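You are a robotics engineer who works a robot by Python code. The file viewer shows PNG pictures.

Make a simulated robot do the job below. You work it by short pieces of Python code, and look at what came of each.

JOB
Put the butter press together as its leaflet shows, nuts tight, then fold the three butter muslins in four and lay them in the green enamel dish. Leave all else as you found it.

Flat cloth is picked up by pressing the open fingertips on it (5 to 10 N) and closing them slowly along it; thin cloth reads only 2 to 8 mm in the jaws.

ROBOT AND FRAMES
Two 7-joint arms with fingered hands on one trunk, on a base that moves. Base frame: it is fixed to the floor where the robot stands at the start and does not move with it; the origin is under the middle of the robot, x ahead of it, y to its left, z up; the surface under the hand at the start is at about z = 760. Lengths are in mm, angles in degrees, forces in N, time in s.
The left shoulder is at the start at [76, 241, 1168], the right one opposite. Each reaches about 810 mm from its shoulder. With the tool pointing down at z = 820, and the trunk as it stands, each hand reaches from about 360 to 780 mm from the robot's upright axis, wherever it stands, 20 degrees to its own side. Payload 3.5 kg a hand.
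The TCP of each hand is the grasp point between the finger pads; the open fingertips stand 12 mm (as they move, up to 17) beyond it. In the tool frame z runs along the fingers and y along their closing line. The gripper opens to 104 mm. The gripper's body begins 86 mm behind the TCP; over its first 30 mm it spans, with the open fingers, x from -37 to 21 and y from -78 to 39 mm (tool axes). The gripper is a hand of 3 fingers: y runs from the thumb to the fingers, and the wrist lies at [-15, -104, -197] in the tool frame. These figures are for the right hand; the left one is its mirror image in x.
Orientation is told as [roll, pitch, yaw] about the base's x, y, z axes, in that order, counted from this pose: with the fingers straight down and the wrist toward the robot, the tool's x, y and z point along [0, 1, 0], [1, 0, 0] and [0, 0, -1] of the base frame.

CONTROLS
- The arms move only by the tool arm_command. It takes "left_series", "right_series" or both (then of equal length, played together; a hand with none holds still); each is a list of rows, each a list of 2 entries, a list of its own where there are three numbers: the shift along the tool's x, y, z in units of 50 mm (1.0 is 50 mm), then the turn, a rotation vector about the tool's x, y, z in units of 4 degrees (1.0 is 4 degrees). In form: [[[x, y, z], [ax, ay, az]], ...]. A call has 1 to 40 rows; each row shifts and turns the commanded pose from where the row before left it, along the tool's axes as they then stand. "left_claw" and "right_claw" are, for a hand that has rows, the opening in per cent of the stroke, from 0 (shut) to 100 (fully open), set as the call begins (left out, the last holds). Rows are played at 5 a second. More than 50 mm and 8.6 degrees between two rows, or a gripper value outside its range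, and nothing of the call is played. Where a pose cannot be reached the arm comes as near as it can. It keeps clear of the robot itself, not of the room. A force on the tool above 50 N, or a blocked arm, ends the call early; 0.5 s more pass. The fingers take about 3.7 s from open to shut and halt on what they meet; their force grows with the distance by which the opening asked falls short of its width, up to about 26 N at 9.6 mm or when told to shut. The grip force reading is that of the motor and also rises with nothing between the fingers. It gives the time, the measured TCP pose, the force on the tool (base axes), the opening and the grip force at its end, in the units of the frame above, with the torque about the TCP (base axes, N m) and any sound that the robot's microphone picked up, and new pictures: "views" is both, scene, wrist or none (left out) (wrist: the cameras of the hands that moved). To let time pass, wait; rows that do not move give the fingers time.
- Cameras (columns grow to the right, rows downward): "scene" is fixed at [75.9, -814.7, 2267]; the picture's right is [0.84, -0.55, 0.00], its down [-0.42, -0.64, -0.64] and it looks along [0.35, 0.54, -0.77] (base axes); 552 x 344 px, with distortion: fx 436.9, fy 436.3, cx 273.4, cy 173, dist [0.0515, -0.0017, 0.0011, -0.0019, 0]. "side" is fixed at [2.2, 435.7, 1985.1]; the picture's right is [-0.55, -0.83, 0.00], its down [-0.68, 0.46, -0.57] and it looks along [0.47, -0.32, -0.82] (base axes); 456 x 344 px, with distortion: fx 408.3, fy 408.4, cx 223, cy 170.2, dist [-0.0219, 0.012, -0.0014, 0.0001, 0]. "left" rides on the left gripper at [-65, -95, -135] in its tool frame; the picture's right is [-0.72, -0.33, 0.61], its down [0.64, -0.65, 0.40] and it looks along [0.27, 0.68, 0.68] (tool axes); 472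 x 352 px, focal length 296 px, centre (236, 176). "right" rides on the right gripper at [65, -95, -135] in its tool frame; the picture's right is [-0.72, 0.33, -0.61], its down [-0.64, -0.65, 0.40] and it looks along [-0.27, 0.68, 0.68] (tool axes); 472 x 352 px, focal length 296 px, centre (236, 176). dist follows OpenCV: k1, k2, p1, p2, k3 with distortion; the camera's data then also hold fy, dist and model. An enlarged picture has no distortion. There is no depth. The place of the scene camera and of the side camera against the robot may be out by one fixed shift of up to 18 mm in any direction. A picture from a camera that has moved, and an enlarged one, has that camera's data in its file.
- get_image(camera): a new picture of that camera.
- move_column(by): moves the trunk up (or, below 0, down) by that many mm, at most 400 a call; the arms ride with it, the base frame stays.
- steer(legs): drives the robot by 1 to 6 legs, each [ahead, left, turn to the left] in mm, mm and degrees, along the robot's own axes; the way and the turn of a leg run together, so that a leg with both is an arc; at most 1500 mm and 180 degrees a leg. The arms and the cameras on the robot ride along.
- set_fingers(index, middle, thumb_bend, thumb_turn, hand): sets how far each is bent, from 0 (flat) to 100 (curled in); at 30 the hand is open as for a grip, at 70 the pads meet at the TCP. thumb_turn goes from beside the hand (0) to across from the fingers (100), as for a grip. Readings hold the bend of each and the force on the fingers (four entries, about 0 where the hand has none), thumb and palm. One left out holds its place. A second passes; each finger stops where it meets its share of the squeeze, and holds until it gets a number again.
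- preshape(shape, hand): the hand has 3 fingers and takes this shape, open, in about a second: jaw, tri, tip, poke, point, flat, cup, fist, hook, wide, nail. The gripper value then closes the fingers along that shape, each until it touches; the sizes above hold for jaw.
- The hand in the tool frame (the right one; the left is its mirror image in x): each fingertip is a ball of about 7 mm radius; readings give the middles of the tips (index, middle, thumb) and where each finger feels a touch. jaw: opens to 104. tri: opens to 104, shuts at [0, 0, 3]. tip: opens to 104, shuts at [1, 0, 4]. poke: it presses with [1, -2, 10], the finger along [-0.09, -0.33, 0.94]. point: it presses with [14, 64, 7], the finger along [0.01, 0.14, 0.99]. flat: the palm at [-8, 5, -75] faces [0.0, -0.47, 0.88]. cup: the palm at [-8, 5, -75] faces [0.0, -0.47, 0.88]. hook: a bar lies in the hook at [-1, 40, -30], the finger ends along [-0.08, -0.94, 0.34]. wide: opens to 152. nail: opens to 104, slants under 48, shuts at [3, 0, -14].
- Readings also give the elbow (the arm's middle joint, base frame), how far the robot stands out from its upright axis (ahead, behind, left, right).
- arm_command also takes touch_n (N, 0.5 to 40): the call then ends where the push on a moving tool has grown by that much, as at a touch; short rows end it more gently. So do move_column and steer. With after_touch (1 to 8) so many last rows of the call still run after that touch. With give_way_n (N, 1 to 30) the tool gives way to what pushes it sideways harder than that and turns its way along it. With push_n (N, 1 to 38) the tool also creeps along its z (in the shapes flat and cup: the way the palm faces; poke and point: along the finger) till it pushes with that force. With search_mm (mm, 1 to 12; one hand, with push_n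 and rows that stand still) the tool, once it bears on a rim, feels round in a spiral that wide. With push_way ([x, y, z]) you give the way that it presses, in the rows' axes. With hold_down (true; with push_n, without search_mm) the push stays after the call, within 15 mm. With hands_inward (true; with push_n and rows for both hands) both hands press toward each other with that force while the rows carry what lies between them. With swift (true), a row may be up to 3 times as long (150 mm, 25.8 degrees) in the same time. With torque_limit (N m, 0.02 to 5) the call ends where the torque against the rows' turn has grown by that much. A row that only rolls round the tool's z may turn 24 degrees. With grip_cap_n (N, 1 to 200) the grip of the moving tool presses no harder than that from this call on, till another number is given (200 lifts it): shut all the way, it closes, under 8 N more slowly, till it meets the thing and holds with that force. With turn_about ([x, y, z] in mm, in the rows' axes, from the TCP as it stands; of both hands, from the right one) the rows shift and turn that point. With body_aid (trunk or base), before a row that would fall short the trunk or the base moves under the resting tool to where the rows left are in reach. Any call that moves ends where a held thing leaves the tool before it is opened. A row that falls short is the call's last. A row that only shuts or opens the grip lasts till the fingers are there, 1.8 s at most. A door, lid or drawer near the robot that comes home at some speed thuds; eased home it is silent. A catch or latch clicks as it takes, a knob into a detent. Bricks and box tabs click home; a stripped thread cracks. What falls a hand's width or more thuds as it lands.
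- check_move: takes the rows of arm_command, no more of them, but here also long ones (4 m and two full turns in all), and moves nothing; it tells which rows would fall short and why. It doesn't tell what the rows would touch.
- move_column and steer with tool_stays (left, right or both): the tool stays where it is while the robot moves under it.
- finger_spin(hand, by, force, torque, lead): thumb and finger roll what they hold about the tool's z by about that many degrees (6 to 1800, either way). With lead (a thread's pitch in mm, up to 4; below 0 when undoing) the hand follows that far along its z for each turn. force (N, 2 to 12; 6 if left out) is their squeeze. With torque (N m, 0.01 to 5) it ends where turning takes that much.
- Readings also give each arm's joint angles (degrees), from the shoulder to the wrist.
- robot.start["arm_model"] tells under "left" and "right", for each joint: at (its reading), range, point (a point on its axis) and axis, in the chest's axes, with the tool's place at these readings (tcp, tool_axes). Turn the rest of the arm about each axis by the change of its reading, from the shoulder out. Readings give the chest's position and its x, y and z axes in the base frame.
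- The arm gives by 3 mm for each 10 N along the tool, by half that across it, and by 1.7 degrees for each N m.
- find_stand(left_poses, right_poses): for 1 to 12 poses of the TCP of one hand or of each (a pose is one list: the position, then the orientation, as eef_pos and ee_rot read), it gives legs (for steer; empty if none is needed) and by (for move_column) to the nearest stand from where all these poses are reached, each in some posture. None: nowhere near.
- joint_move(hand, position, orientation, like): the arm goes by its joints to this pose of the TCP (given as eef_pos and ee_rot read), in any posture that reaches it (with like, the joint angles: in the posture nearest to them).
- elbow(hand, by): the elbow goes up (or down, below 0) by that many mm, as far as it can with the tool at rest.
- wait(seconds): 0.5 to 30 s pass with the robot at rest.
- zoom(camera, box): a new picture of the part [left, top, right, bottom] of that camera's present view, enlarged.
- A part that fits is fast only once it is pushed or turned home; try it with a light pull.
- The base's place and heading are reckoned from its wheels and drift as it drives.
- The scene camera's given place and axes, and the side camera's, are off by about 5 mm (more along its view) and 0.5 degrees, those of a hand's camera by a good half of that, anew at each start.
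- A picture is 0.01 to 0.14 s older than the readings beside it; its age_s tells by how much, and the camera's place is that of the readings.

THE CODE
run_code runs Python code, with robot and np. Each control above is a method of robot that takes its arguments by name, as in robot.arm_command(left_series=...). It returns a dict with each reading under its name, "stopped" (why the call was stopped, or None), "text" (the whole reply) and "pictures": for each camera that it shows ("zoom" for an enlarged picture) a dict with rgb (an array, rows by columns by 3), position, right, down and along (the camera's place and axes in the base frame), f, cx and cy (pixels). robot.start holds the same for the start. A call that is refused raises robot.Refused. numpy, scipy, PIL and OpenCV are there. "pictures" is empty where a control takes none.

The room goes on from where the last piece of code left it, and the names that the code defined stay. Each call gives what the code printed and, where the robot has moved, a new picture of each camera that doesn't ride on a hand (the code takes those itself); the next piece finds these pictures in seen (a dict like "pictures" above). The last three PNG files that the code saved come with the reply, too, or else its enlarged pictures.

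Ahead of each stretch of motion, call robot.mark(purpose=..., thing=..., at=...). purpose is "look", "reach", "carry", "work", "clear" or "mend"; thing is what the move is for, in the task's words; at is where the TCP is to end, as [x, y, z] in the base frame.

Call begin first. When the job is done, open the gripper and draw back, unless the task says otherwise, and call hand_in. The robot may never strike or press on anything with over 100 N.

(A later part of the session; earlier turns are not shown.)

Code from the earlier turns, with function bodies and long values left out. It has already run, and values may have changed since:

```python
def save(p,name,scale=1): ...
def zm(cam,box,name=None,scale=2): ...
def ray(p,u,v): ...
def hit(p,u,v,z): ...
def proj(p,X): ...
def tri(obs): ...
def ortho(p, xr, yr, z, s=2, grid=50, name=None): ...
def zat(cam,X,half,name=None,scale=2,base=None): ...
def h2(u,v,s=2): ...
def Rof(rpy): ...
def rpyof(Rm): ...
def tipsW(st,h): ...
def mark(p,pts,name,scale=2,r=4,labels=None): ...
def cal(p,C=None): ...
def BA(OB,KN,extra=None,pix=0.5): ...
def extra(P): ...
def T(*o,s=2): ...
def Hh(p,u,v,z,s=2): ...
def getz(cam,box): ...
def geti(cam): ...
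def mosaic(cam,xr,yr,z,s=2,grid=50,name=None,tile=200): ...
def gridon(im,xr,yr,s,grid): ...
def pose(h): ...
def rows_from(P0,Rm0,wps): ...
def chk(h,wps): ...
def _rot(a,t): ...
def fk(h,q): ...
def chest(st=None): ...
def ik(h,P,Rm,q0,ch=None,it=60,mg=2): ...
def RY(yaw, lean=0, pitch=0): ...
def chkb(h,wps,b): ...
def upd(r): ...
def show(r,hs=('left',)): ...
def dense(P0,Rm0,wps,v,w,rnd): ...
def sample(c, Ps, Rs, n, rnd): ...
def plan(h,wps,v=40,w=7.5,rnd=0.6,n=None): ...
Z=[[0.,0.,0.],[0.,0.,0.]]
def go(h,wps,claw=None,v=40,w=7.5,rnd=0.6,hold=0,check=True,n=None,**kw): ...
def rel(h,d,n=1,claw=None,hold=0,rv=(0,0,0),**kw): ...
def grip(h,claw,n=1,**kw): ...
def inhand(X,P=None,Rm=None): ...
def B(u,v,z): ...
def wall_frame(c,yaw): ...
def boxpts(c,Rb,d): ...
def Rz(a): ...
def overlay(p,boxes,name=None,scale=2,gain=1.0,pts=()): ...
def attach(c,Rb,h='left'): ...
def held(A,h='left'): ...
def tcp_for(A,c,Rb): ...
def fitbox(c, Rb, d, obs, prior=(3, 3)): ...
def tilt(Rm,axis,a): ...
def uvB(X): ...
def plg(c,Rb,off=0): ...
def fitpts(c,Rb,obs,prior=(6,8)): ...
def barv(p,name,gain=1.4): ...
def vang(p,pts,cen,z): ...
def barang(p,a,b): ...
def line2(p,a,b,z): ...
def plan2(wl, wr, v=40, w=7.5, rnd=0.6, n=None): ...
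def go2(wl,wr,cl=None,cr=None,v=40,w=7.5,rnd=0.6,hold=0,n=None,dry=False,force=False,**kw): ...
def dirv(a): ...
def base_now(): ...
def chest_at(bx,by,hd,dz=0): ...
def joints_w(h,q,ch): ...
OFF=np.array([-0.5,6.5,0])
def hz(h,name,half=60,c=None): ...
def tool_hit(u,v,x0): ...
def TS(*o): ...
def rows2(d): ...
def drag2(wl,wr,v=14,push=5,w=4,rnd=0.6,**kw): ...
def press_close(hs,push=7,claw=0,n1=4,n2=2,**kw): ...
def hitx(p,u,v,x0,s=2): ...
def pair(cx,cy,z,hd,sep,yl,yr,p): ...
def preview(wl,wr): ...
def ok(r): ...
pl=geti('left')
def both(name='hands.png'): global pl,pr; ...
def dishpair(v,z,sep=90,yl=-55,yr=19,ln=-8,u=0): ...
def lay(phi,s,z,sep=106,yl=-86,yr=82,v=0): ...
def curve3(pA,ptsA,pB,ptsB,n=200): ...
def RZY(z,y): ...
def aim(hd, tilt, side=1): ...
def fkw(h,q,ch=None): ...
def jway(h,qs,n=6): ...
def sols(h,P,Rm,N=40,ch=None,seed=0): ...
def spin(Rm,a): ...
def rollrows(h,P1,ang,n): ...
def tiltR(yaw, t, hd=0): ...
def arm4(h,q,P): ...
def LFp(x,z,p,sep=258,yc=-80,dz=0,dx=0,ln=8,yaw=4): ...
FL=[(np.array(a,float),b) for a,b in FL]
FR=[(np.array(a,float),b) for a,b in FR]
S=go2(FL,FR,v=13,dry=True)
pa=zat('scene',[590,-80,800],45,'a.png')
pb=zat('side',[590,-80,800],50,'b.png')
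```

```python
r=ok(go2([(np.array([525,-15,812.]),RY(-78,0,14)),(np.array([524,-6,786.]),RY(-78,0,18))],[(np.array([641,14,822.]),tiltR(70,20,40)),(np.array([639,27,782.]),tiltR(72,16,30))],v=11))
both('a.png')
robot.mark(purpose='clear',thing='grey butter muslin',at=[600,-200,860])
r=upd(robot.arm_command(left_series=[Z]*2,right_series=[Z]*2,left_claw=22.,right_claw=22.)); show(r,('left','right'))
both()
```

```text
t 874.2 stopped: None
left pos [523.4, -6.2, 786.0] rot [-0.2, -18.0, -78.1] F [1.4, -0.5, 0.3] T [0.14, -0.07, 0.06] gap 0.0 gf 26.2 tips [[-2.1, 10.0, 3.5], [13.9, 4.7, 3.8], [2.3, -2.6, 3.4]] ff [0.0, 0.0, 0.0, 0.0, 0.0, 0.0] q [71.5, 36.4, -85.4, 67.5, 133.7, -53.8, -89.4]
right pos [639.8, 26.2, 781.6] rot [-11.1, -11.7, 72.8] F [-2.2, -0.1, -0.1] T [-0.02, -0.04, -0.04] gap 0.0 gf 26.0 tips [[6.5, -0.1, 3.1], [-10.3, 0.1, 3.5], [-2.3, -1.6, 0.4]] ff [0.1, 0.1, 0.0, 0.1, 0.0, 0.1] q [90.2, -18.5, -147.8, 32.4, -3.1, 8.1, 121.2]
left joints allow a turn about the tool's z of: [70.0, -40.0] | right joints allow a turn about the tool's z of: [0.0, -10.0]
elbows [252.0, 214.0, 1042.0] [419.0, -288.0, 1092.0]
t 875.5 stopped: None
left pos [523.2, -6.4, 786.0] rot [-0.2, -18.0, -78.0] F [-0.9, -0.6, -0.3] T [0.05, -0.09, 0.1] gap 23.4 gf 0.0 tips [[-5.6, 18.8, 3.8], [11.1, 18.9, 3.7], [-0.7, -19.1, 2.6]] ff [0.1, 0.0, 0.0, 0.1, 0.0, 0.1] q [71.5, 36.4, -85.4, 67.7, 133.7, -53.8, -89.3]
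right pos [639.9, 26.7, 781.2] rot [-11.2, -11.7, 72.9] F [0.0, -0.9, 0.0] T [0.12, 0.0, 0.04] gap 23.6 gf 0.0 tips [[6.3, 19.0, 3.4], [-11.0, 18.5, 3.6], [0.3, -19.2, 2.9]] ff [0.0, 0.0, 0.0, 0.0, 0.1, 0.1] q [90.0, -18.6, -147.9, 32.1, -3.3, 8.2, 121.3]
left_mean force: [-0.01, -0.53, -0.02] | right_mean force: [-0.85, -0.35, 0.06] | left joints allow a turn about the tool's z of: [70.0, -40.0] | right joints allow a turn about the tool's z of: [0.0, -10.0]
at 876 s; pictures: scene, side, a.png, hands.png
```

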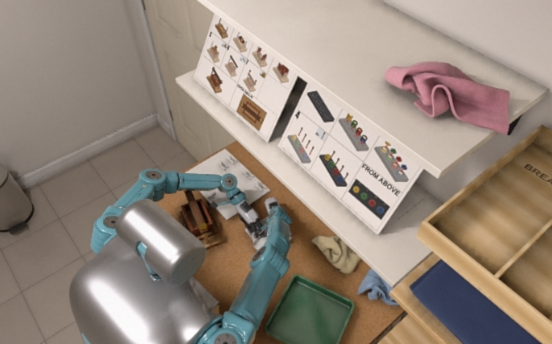

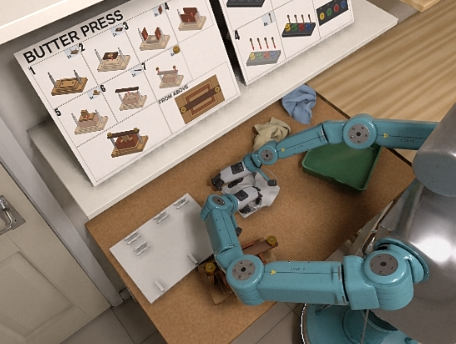

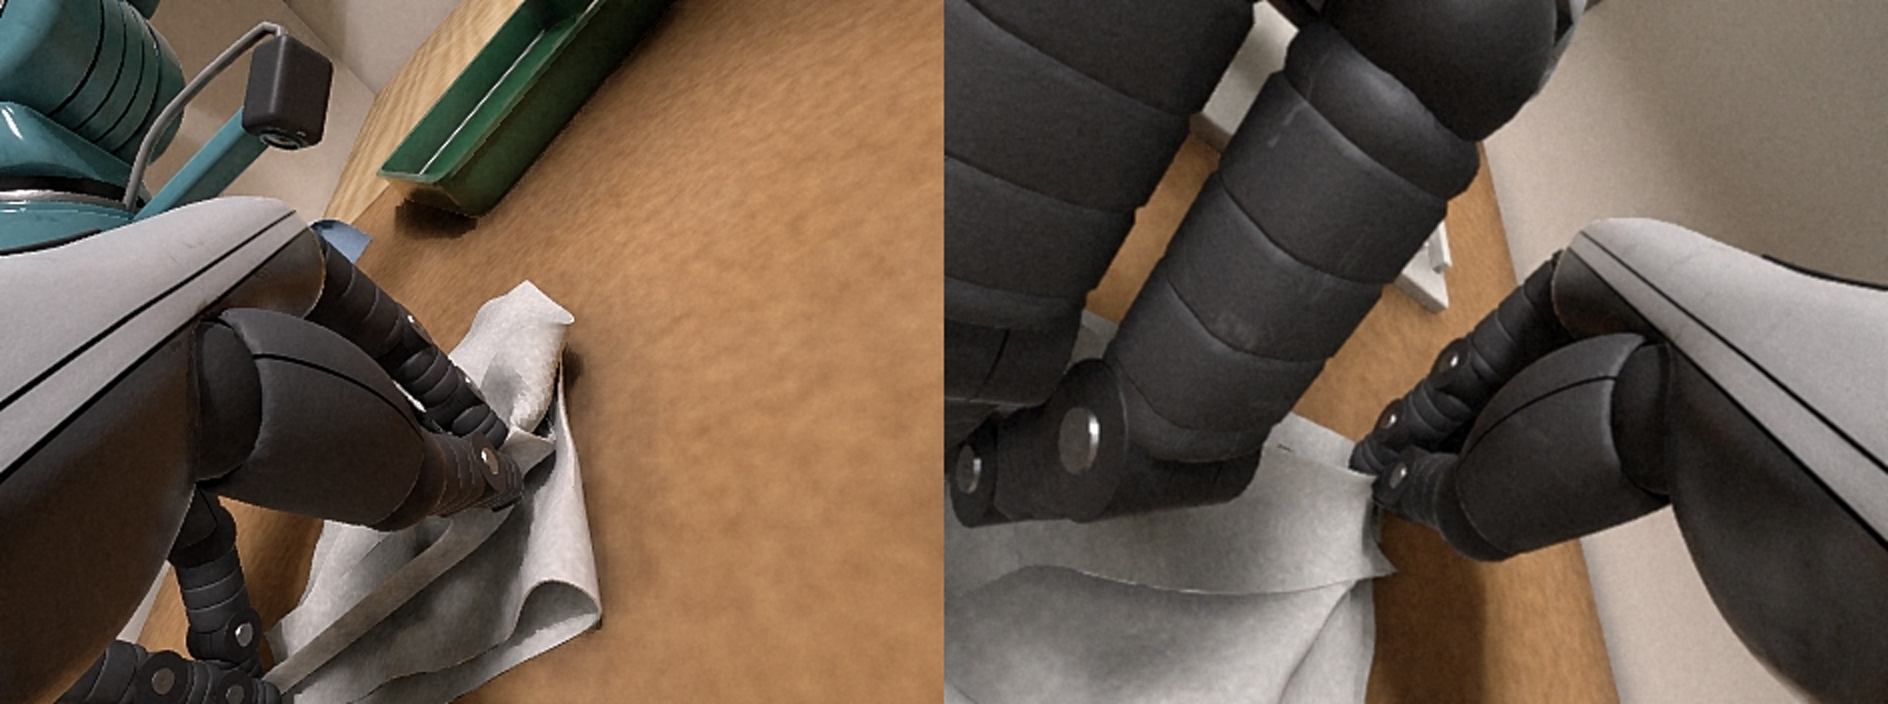

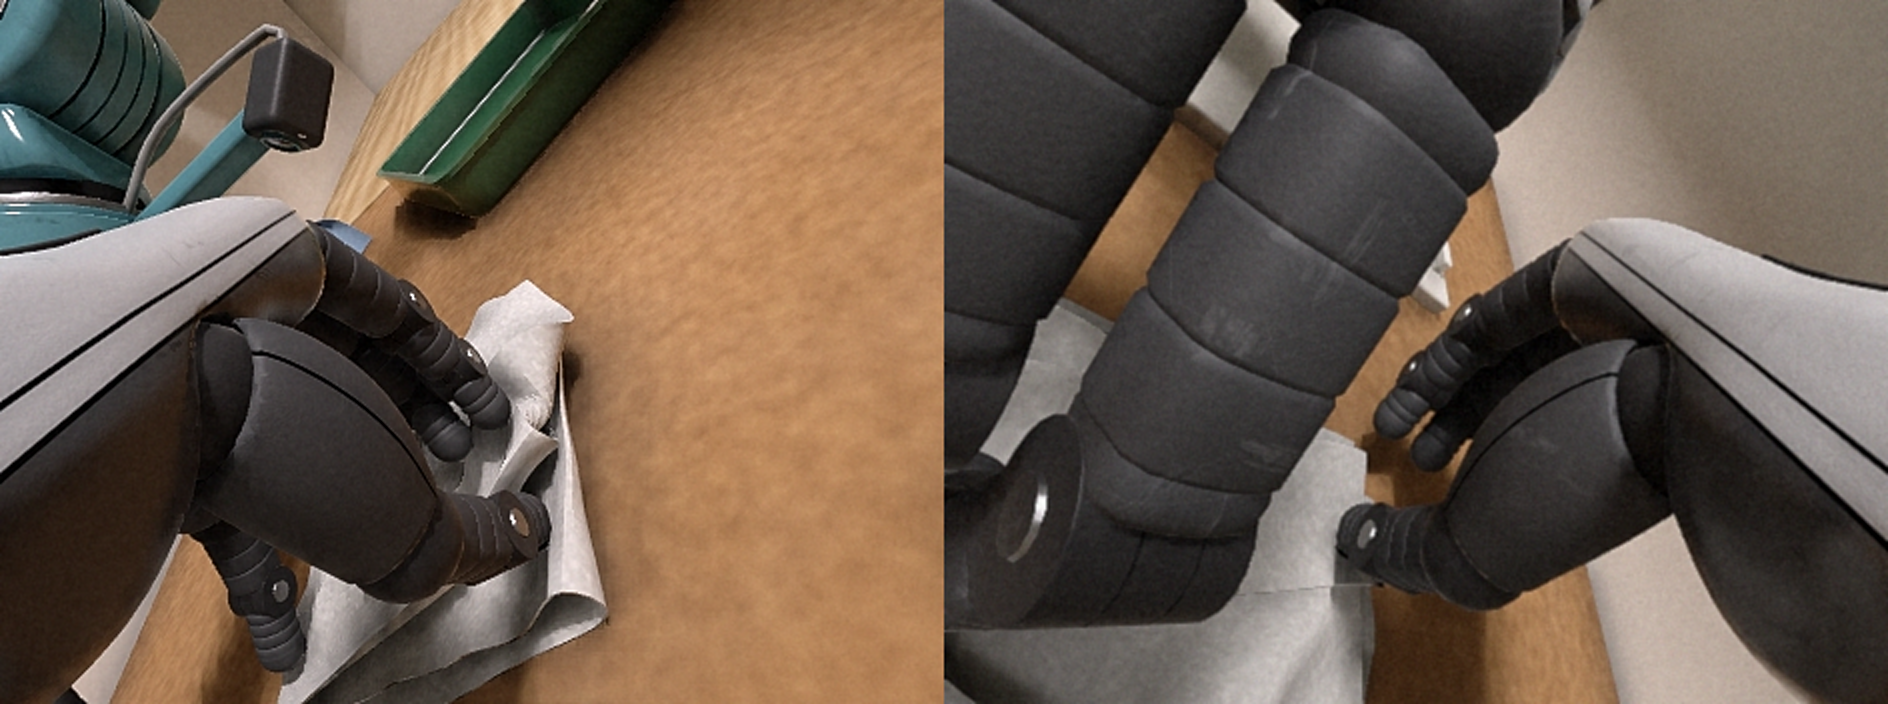

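```python
Pl,Rl=pose('left'); Pr,Rr=pose('right')
r=ok(go2([(Pl+[0,12,35],Rl),(np.array([505,60,860.]),RY(-60,0,8)),(np.array([500,110,880.]),RY(-50,0,5))],[(Pr+[0,0,40],Rr),(np.array([625,-110,870.]),RY(65,10,5)),(np.array([580,-260,880.]),RY(60))],cl=30,cr=32,v=30))
m=mosaic('scene',(470,700),(-220,100),768,s=3.2,grid=50,name='a.png')
m=mosaic('side',(470,700),(-220,100),768,s=3.2,grid=50,name='b.png'); both()
```

```text
t 880.7 stopped: None
left pos [500.1, 110.8, 879.5] rot [0.0, -5.2, -50.3] F [0.0, -0.5, 0.1] T [0.1, -0.01, 0.03] gap 31.0 gf 0.1 tips [[-6.6, 22.8, 4.1], [10.8, 23.4, 4.6], [0.5, -22.7, 2.3]] ff [0.1, 0.1, 0.0, 0.1, 0.1, 0.0] q [91.6, 60.2, -97.3, 95.2, 113.3, -41.4, -43.8]
right pos [580.2, -259.8, 879.9] rot [-0.1, -0.1, 60.3] F [0.1, 0.9, -0.1] T [-0.1, 0.01, -0.01] gap 32.0 gf 0.2 tips [[6.1, 22.6, 4.1], [-11.3, 23.4, 3.9], [-0.2, -24.2, 3.2]] ff [0.1, 0.1, 0.0, 0.1, 0.0, 0.0] q [41.1, 24.6, -24.2, 108.5, -133.1, 87.7, 171.3]
left joints allow a turn about the tool's z of: [140.0, -10.0] | right joints allow a turn about the tool's z of: [20.0, -360.0]
elbows [173.0, 289.0, 1135.0] [370.0, -531.0, 938.0]
at 881 s; pictures: scene, side, a.png, b.png, hands.png
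```

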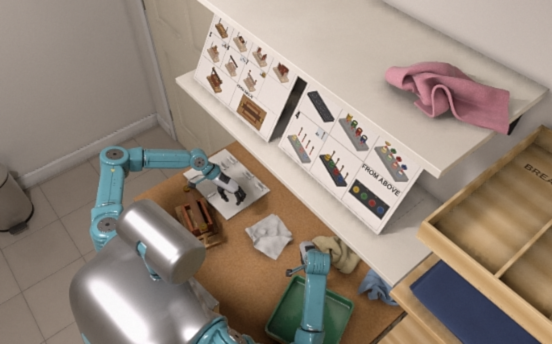

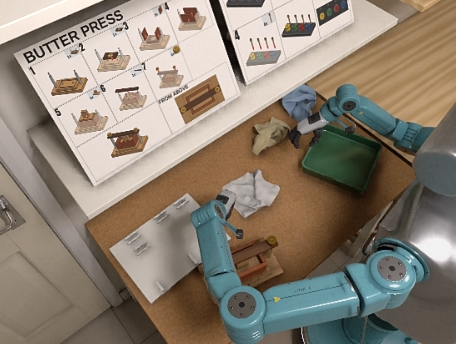

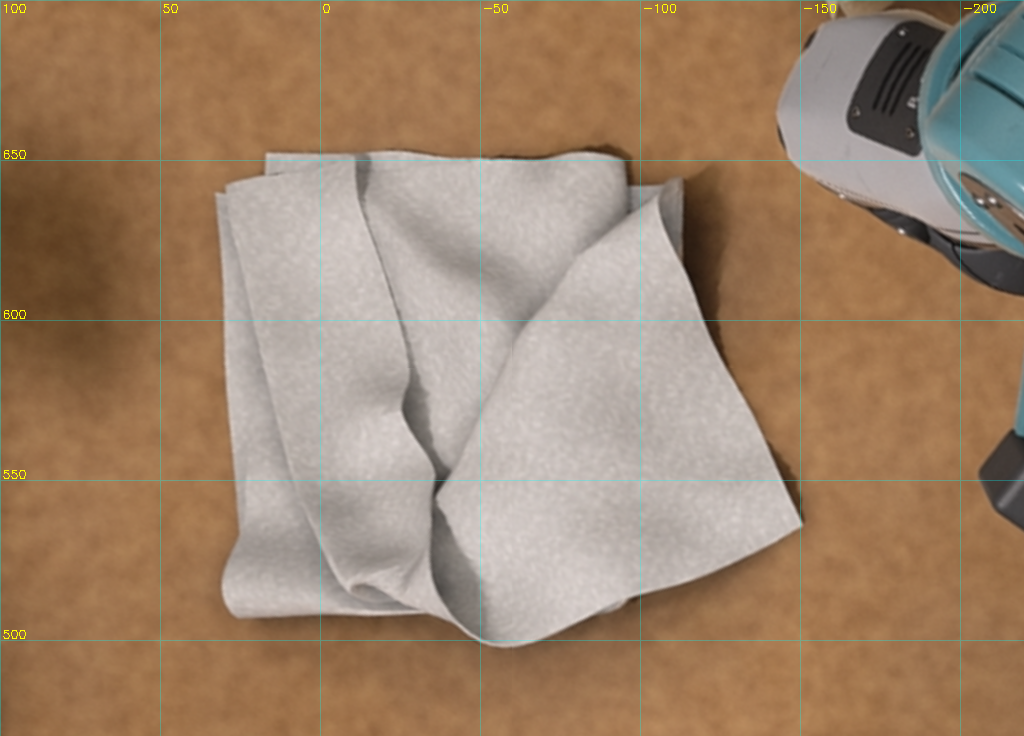

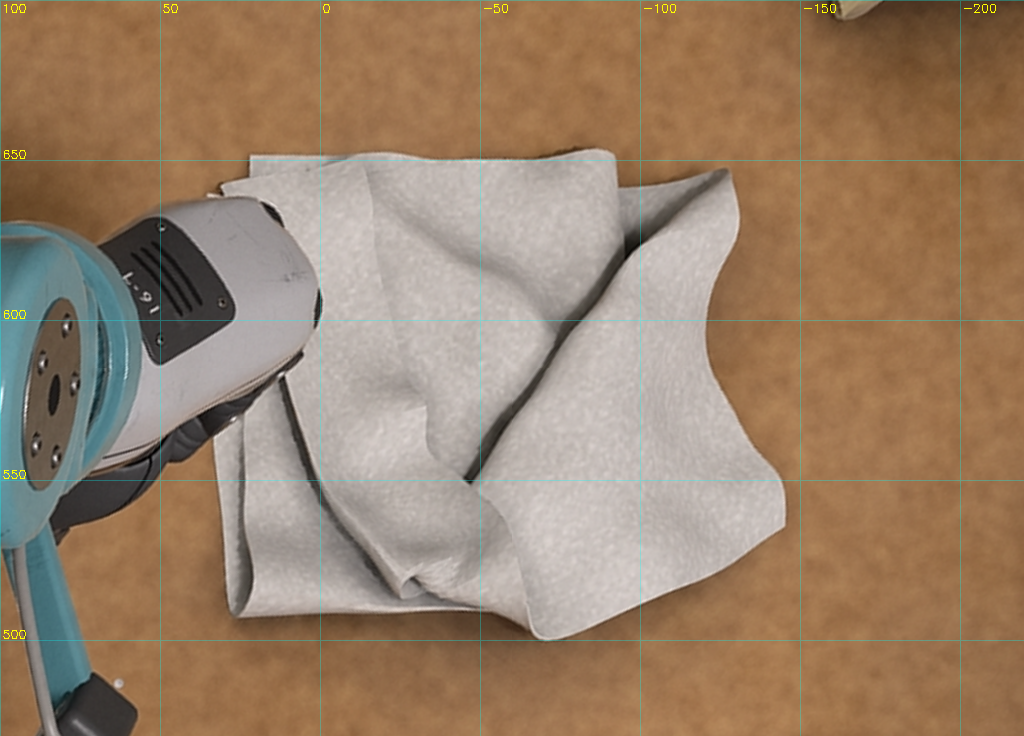

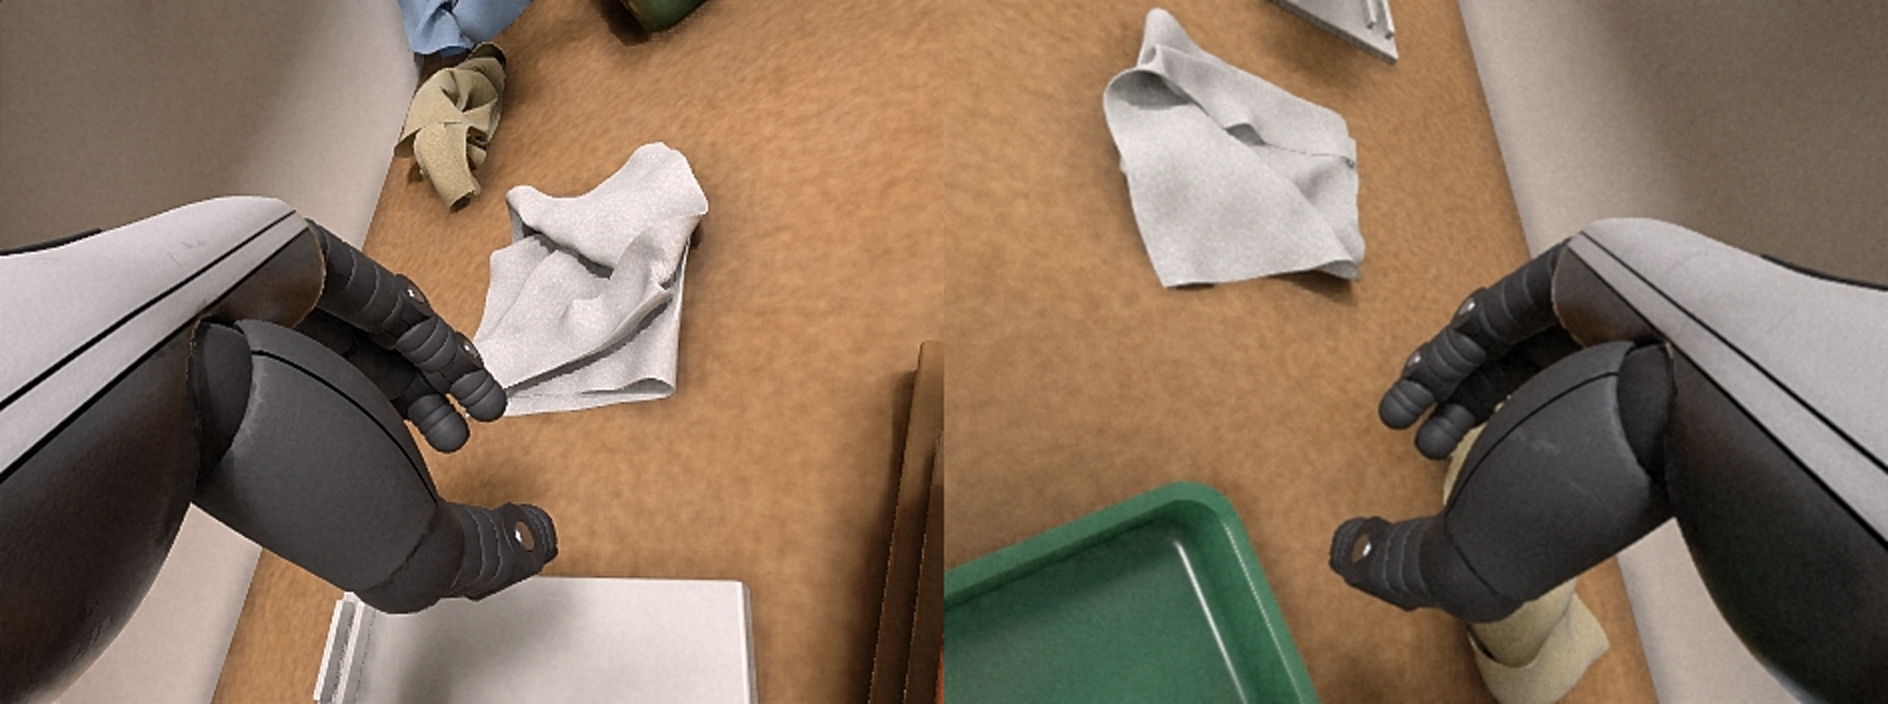

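```python
pa=zat('scene',[540,-70,780],26,'a.png'); pa['cam']='scene'
pb=zat('side',[540,-70,780],28,'b.png'); pb['cam']='side'
pr_=hz('right','c.png',80,c=[560,-70,780])
```

```text
at 881 s; pictures: a.png, b.png, c.png
```

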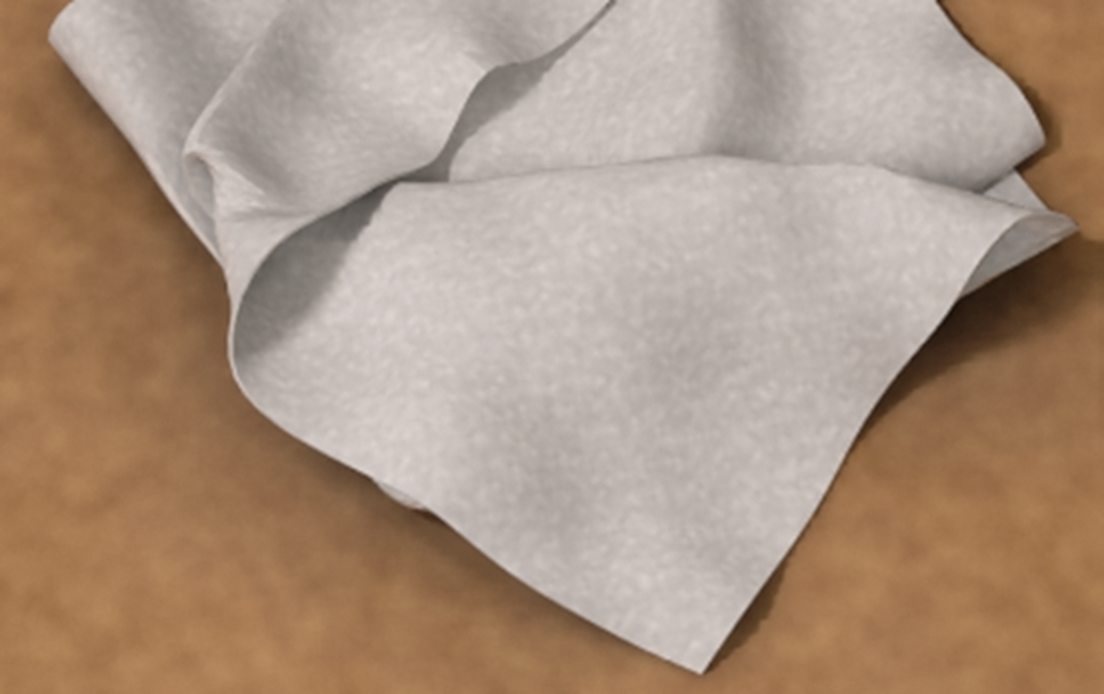

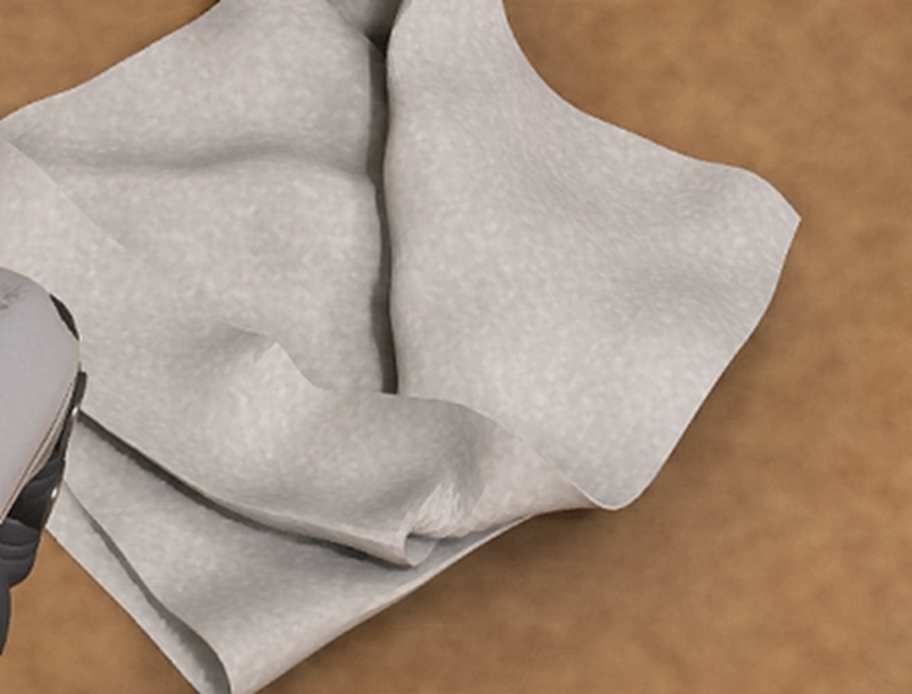

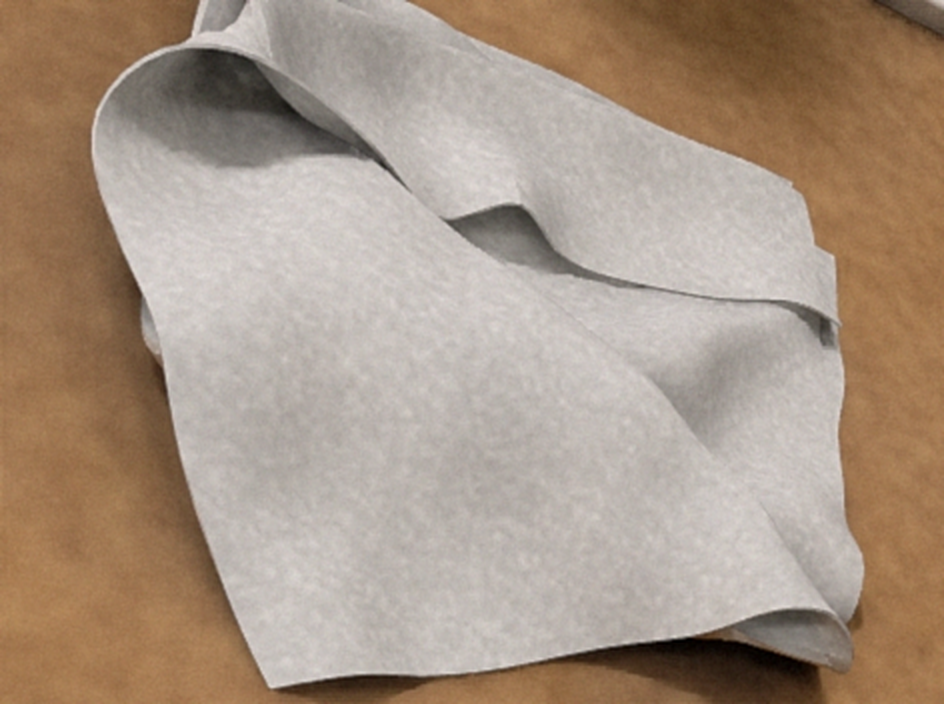

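```python
print('B corner',TS((pa,703,673),(pb,800,218),(pr_,272,688)),TS((pa,703,673),(pb,800,218)))
print('T corner',Hh(pr_,842,324,770))
print('edge loop (scene/side)'); curve3(pa,[(490,70),(435,163),(380,186),(320,218),(270,252),(240,300),(230,345),(245,395),(300,440),(400,495),(520,575)],pb,[(230,325),(275,343),(315,387),(400,395),(460,403),(510,430),(560,470),(600,503),(620,508),(645,490),(700,400),(755,330),(800,218)])
print('edge loop (scene/right)'); curve3(pa,[(435,163),(380,186),(320,218),(270,252),(240,300),(230,345)],pr_,[(445,218),(380,155),(320,100),(260,62),(200,45),(150,55),(110,90),(93,140),(105,205)])
print('far edge'); curve3(pa,[(740,615),(790,545),(830,485),(880,400),(950,310)],pb,[(800,218),(770,185),(740,168),(680,155),(580,112),(530,68),(505,20)])
```

```text
B corner (array([ 537.8, -141.6,  762.1]), array([0.6, 0.2, 0.7])) (array([ 537.7, -141.8,  761.5]), array([0.1, 0.1]))
T corner [649.   -4.2 770. ]
edge loop (scene/side)
(490, 70) -> [271. 341.] [569.4 -22.7 775.7] 0.1
(435, 163) -> [358. 391.] [551.  -32.3 772.4] 0.1
(380, 186) -> [426. 398.] [535.8 -37.7 785.6] 0.1
(320, 218) -> [489. 419.] [520.5 -42.  794.7] 0.0
(270, 252) -> [791. 240.] [486.7 -83.5 872.6] 0.1
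(240, 300) -> [572. 480.] [499.8 -48.  793.6] 0.0
(230, 345) -> [676. 439.] [488.4 -64.  811.5] 0.0
(245, 395) -> [645. 490.] [492.1 -61.7 787.3] 0.1
(300, 440) -> [656. 473.] [498.1 -70.1 777.6] 0.0
(400, 495) -> [702. 398.] [507.2 -89.3 777.3] 0.0
(520, 575) -> [760. 318.] [ 517.4 -113.1  774.1] 0.0
edge loop (scene/right)
(435, 163) -> [426. 200.] [549.4 -35.  777.7] 0.0
(380, 186) -> [368. 144.] [535.6 -38.1 786.4] 0.1
(320, 218) -> [297.  85.] [520.6 -42.  794.7] 0.0
(270, 252) -> [226.  52.] [508.8 -43.7 795.9] 0.1
(240, 300) -> [161.  53.] [499.9 -47.8 793.2] 0.0
(230, 345) -> [116.  84.] [495.5 -50.9 785.9] 0.0
far edge
(740, 615) -> [760. 179.] [ 548.  -138.2  766.8] 0.1
(790, 545) -> [681. 155.] [ 564.5 -129.6  762.8] 0.1
(830, 485) -> [619. 129.] [ 577.8 -123.   761.8] 0.0
(880, 400) -> [548.  84.] [ 593.9 -115.4  765.7] 0.0
(950, 310) -> [505.  20.] [ 609.4 -112.6  776.6] 1.9
at 881 s; pictures: none, as the robot has not moved
```

```python
G=np.array([515,-31,793.]); Rg=RY(-90,0,-9)
robot.mark(purpose='work',thing='grey butter muslin',at=[514,27,786])
r=ok(go('left',[(np.array([513,-15,850.]),RY(-85,0,-7)),(G+[0,0,22],Rg),(G,Rg)],claw=26,v=22))
pl_=hz('left','a.png',90)
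r=upd(robot.arm_command(left_series=[Z]*3,left_claw=0.)); show(r,('left',))
r=ok(go('left',[(G+[0,14,22],RY(-88,0,0)),(np.array([513,12,808.]),RY(-86,0,10)),(np.array([512,30,790.]),RY(-85,0,16))],v=9))
pl_=hz('left','c.png',200); m=mosaic('scene',(470,700),(-220,100),768,s=3.2,grid=50,name='b.png')
```

```text
t 883.4 stopped: None
left pos [515.9, -31.4, 792.7] rot [-0.1, 8.7, -89.8] F [-0.3, 0.0, 1.3] T [0.09, -0.06, 0.01] gap 27.7 gf 0.0 tips [[-6.2, 21.7, 4.5], [10.8, 20.4, 4.2], [0.3, -20.9, 3.4]] ff [0.1, 0.1, 0.0, 0.0, 0.0, 0.1] q [87.1, 26.4, -101.4, 75.3, 110.3, -56.1, -64.7]
left joints allow a turn about the tool's z of: [70.0, -30.0]
t 885.6 stopped: None
left pos [515.1, -31.1, 793.0] rot [-0.1, 8.7, -89.7] F [0.3, -0.2, 0.4] T [0.08, 0.05, -0.03] gap 0.0 gf 25.6 tips [[-7.1, -1.3, 3.0], [10.8, -0.6, 2.2], [2.5, -6.4, 1.5]] ff [0.0, 0.1, 0.0, 0.1, 0.0, 0.0] q [87.2, 26.6, -101.5, 75.6, 110.2, -56.0, -64.4]
left_mean force: [-0.25, 0.03, 1.22] | right_mean force: [0.16, 0.72, -0.19] | left joints allow a turn about the tool's z of: [70.0, -30.0]
t 888.8 stopped: None
left pos [512.3, 30.2, 790.1] rot [0.0, -15.6, -85.1] F [-0.6, -0.6, 0.1] T [0.1, -0.09, 0.06] gap 0.0 gf 25.5 tips [[-7.1, -1.3, 3.0], [10.3, -1.6, 2.1], [2.5, -6.4, 1.5]] ff [0.0, 0.1, 0.0, 0.1, 0.0, 0.0] q [73.2, 36.6, -85.0, 61.9, 133.1, -64.6, -95.5]
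left joints allow a turn about the tool's z of: [60.0, -50.0]
at 889 s; pictures: scene, side, a.png, c.png, b.png
```

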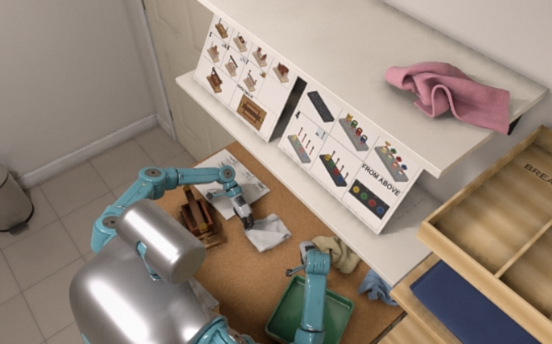

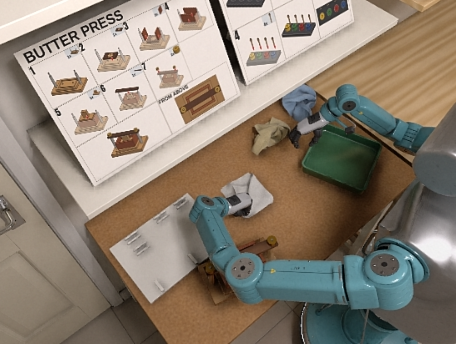

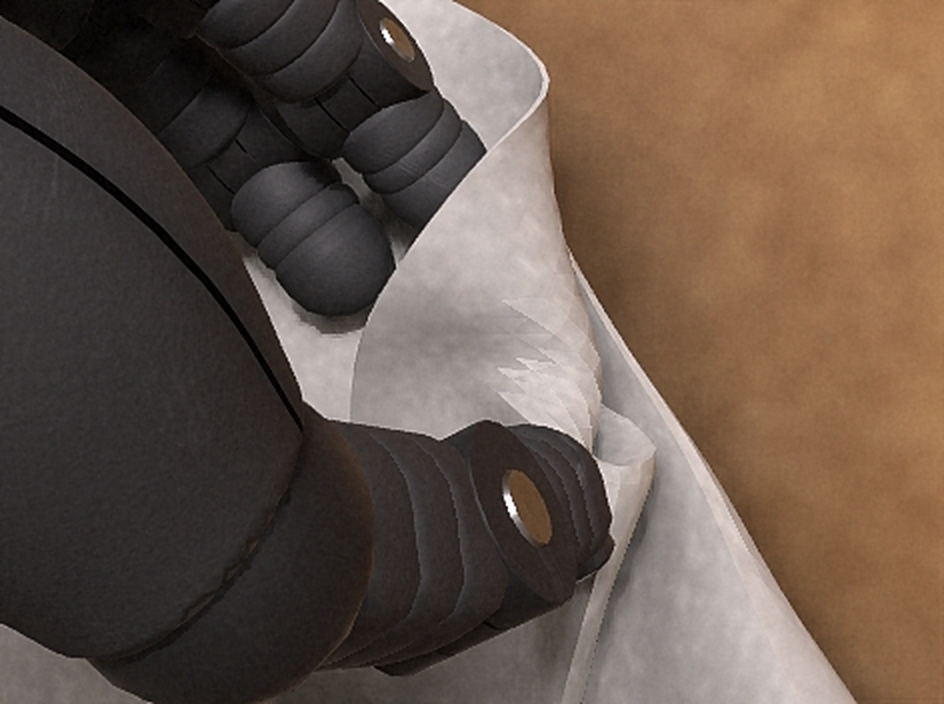

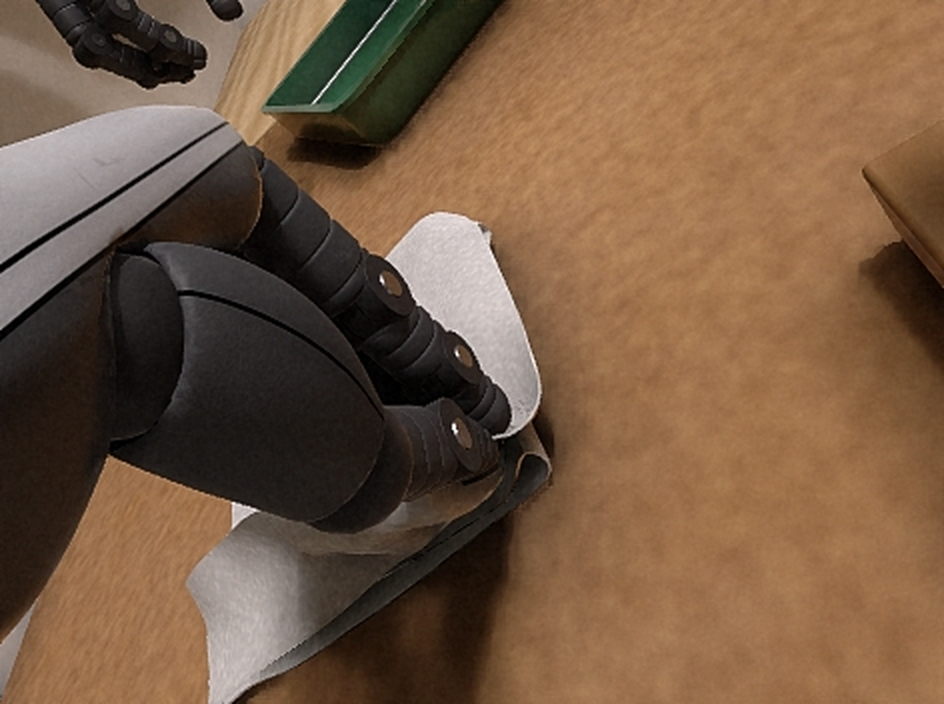

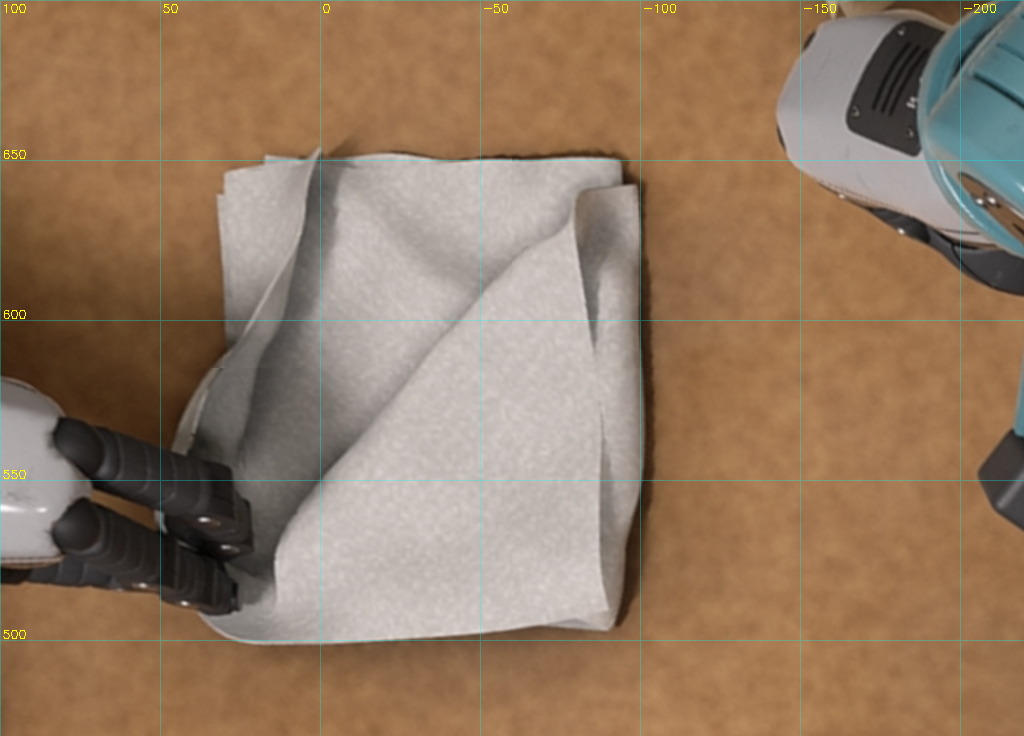

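```python
pa=zat('scene',[540,-70,780],22,'a.png'); pa['cam']='scene'
pb=zat('side',[540,-70,780],24,'b.png'); pb['cam']='side'
pr_=hz('right','c.png',75,c=[570,-60,780])
```

```text
at 889 s; pictures: a.png, b.png, c.png
```

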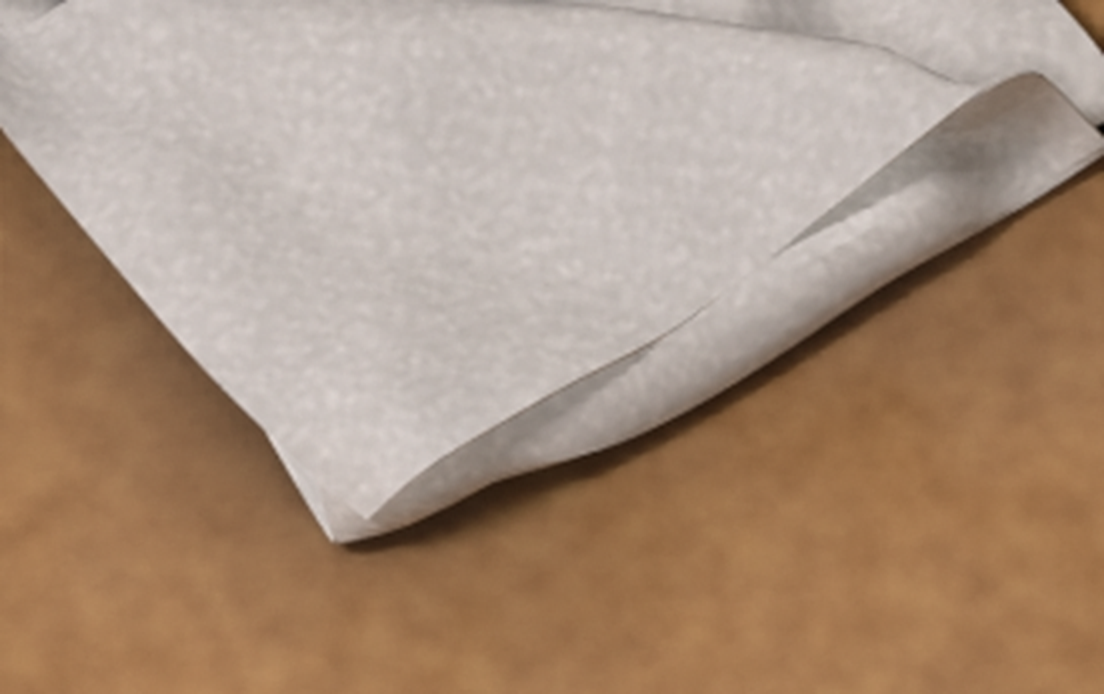

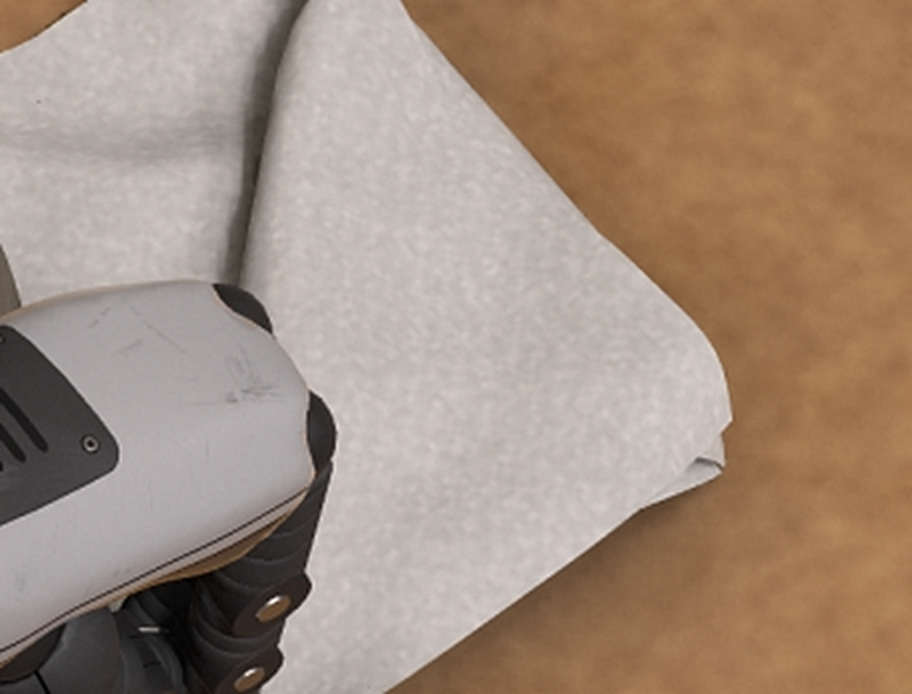

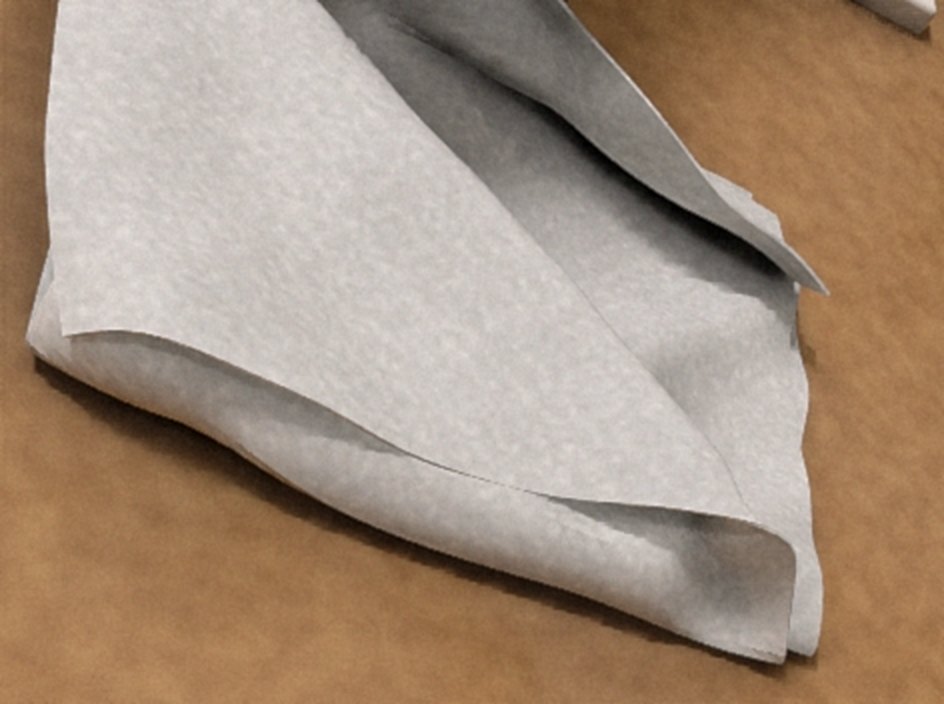

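```python
print('corner',TS((pa,370,518),(pb,732,420),(pr_,63,336)))
print('edge'); curve3(pa,[(410,480),(450,452),(520,412),(600,370),(700,312),(800,235)],pr_,[(63,336),(120,331),(170,340),(250,372),(350,420),(420,457),(520,490),(620,503),(740,518)])
curve3(pa,[(410,480),(450,452),(520,412),(600,370)],pb,[(732,420),(725,375),(705,335),(660,290),(600,232),(500,120),(410,18)])
print('T corner',Hh(pr_,829,294,780))
print('centre',TS((pa,333,540),(pb,724,467),(pr_,27,340)))
```

```text
corner (array([507.6, -87.2, 774.7]), array([0.3, 0.4, 0.2]))
edge
(410, 480) -> [120. 331.] [514.1 -88.9 782.5] 0.1
(450, 452) -> [173. 341.] [520.9 -89.6 785.5] 0.0
(520, 412) -> [255. 375.] [533.4 -89.8 785.6] 0.1
(600, 370) -> [346. 418.] [548.4 -89.4 783.5] 0.0
(700, 312) -> [452. 468.] [567.8 -87.7 780.1] 0.1
(800, 235) -> [563. 496.] [587.6 -85.6 781.6] 0.1
(410, 480) -> [721. 366.] [514.1 -88.9 782.4] 0.1
(450, 452) -> [700. 330.] [521.1 -89.3 784.9] 0.0
(520, 412) -> [653. 284.] [534.1 -88.8 783.7] 0.0
(600, 370) -> [600. 232.] [549.  -88.4 781.6] 0.0
T corner [648.    0.6 780. ]
centre (array([503.6, -83.4, 766.8]), array([0.3, 0.1, 0.4]))
at 889 s; pictures: none, as the robot has not moved
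```

```python
Pl,Rl=pose('left'); Pr,Rr=pose('right')
robot.mark(purpose='clear',thing='grey butter muslin',at=[500,130,880])
r=ok(go('left',[(Pl+[0,6,-3],RY(-85,0,20))],v=8,rnd=0.2))
r=upd(robot.arm_command(left_series=[Z]*2,left_claw=20.))
Pl,Rl=pose('left'); G=np.array([525.3,-81.7,787.6]); Rg=RY(72,0,15)
robot.mark(purpose='reach',thing='grey butter muslin',at=G.round().tolist())
r=ok(go2([(Pl+[0,22,12],Rl),(np.array([505,95,850.]),RY(-72,0,10)),(np.array([500,130,885.]),RY(-55,0,5))],[(np.array([565,-215,870.]),RY(64,0,4)),(np.array([530,-130,840.]),RY(70,0,12)),(G+[-2,-8,22],Rg)],cl=30,cr=25,v=22))
pr_=hz('right','c.png',130); m=mosaic('side',(470,700),(-220,100),768,s=3.2,grid=50,name='b.png')
```

```text
t 890.1 stopped: None
left pos [512.6, 35.5, 787.6] rot [0.0, -20.1, -85.1] F [-0.3, -0.7, -0.4] T [0.02, -0.03, 0.04] gap 0.0 gf 25.5 tips [[-7.1, -1.3, 3.0], [10.3, -1.6, 2.1], [2.5, -6.4, 1.5]] ff [0.0, 0.0, 0.1, 0.0, 0.0, 0.0] q [70.7, 35.6, -82.0, 56.3, 136.7, -68.7, -100.9]
left joints allow a turn about the tool's z of: [40.0, -60.0]
t 894.1 stopped: None
left pos [499.2, 130.7, 884.7] rot [0.0, -5.2, -54.8] F [-0.1, -0.4, -0.3] T [0.06, -0.04, 0.0] gap 30.4 gf 0.1 tips [[-5.8, 22.2, 4.7], [10.6, 22.8, 4.5], [-0.8, -23.1, 3.5]] ff [0.1, 0.0, 0.0, 0.1, 0.0, 0.0] q [88.3, 60.3, -91.4, 89.9, 118.1, -48.8, -54.1]
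right pos [523.5, -89.4, 810.4] rot [0.1, -14.9, 71.9] F [0.2, 0.0, -0.1] T [0.01, 0.01, 0.03] gap 26.6 gf 0.0 tips [[5.7, 20.3, 4.8], [-10.5, 20.7, 3.9], [0.0, -20.9, 3.3]] ff [0.1, 0.1, 0.0, 0.0, 0.1, 0.0] q [32.9, 7.2, -35.5, 97.4, -142.8, 62.5, 160.3]
left joints allow a turn about the tool's z of: [130.0, -30.0] | right joints allow a turn about the tool's z of: [10.0, -320.0]
elbows [172.0, 289.0, 1128.0] [321.0, -447.0, 895.0]
at 894 s; pictures: scene, side, c.png, b.png
```

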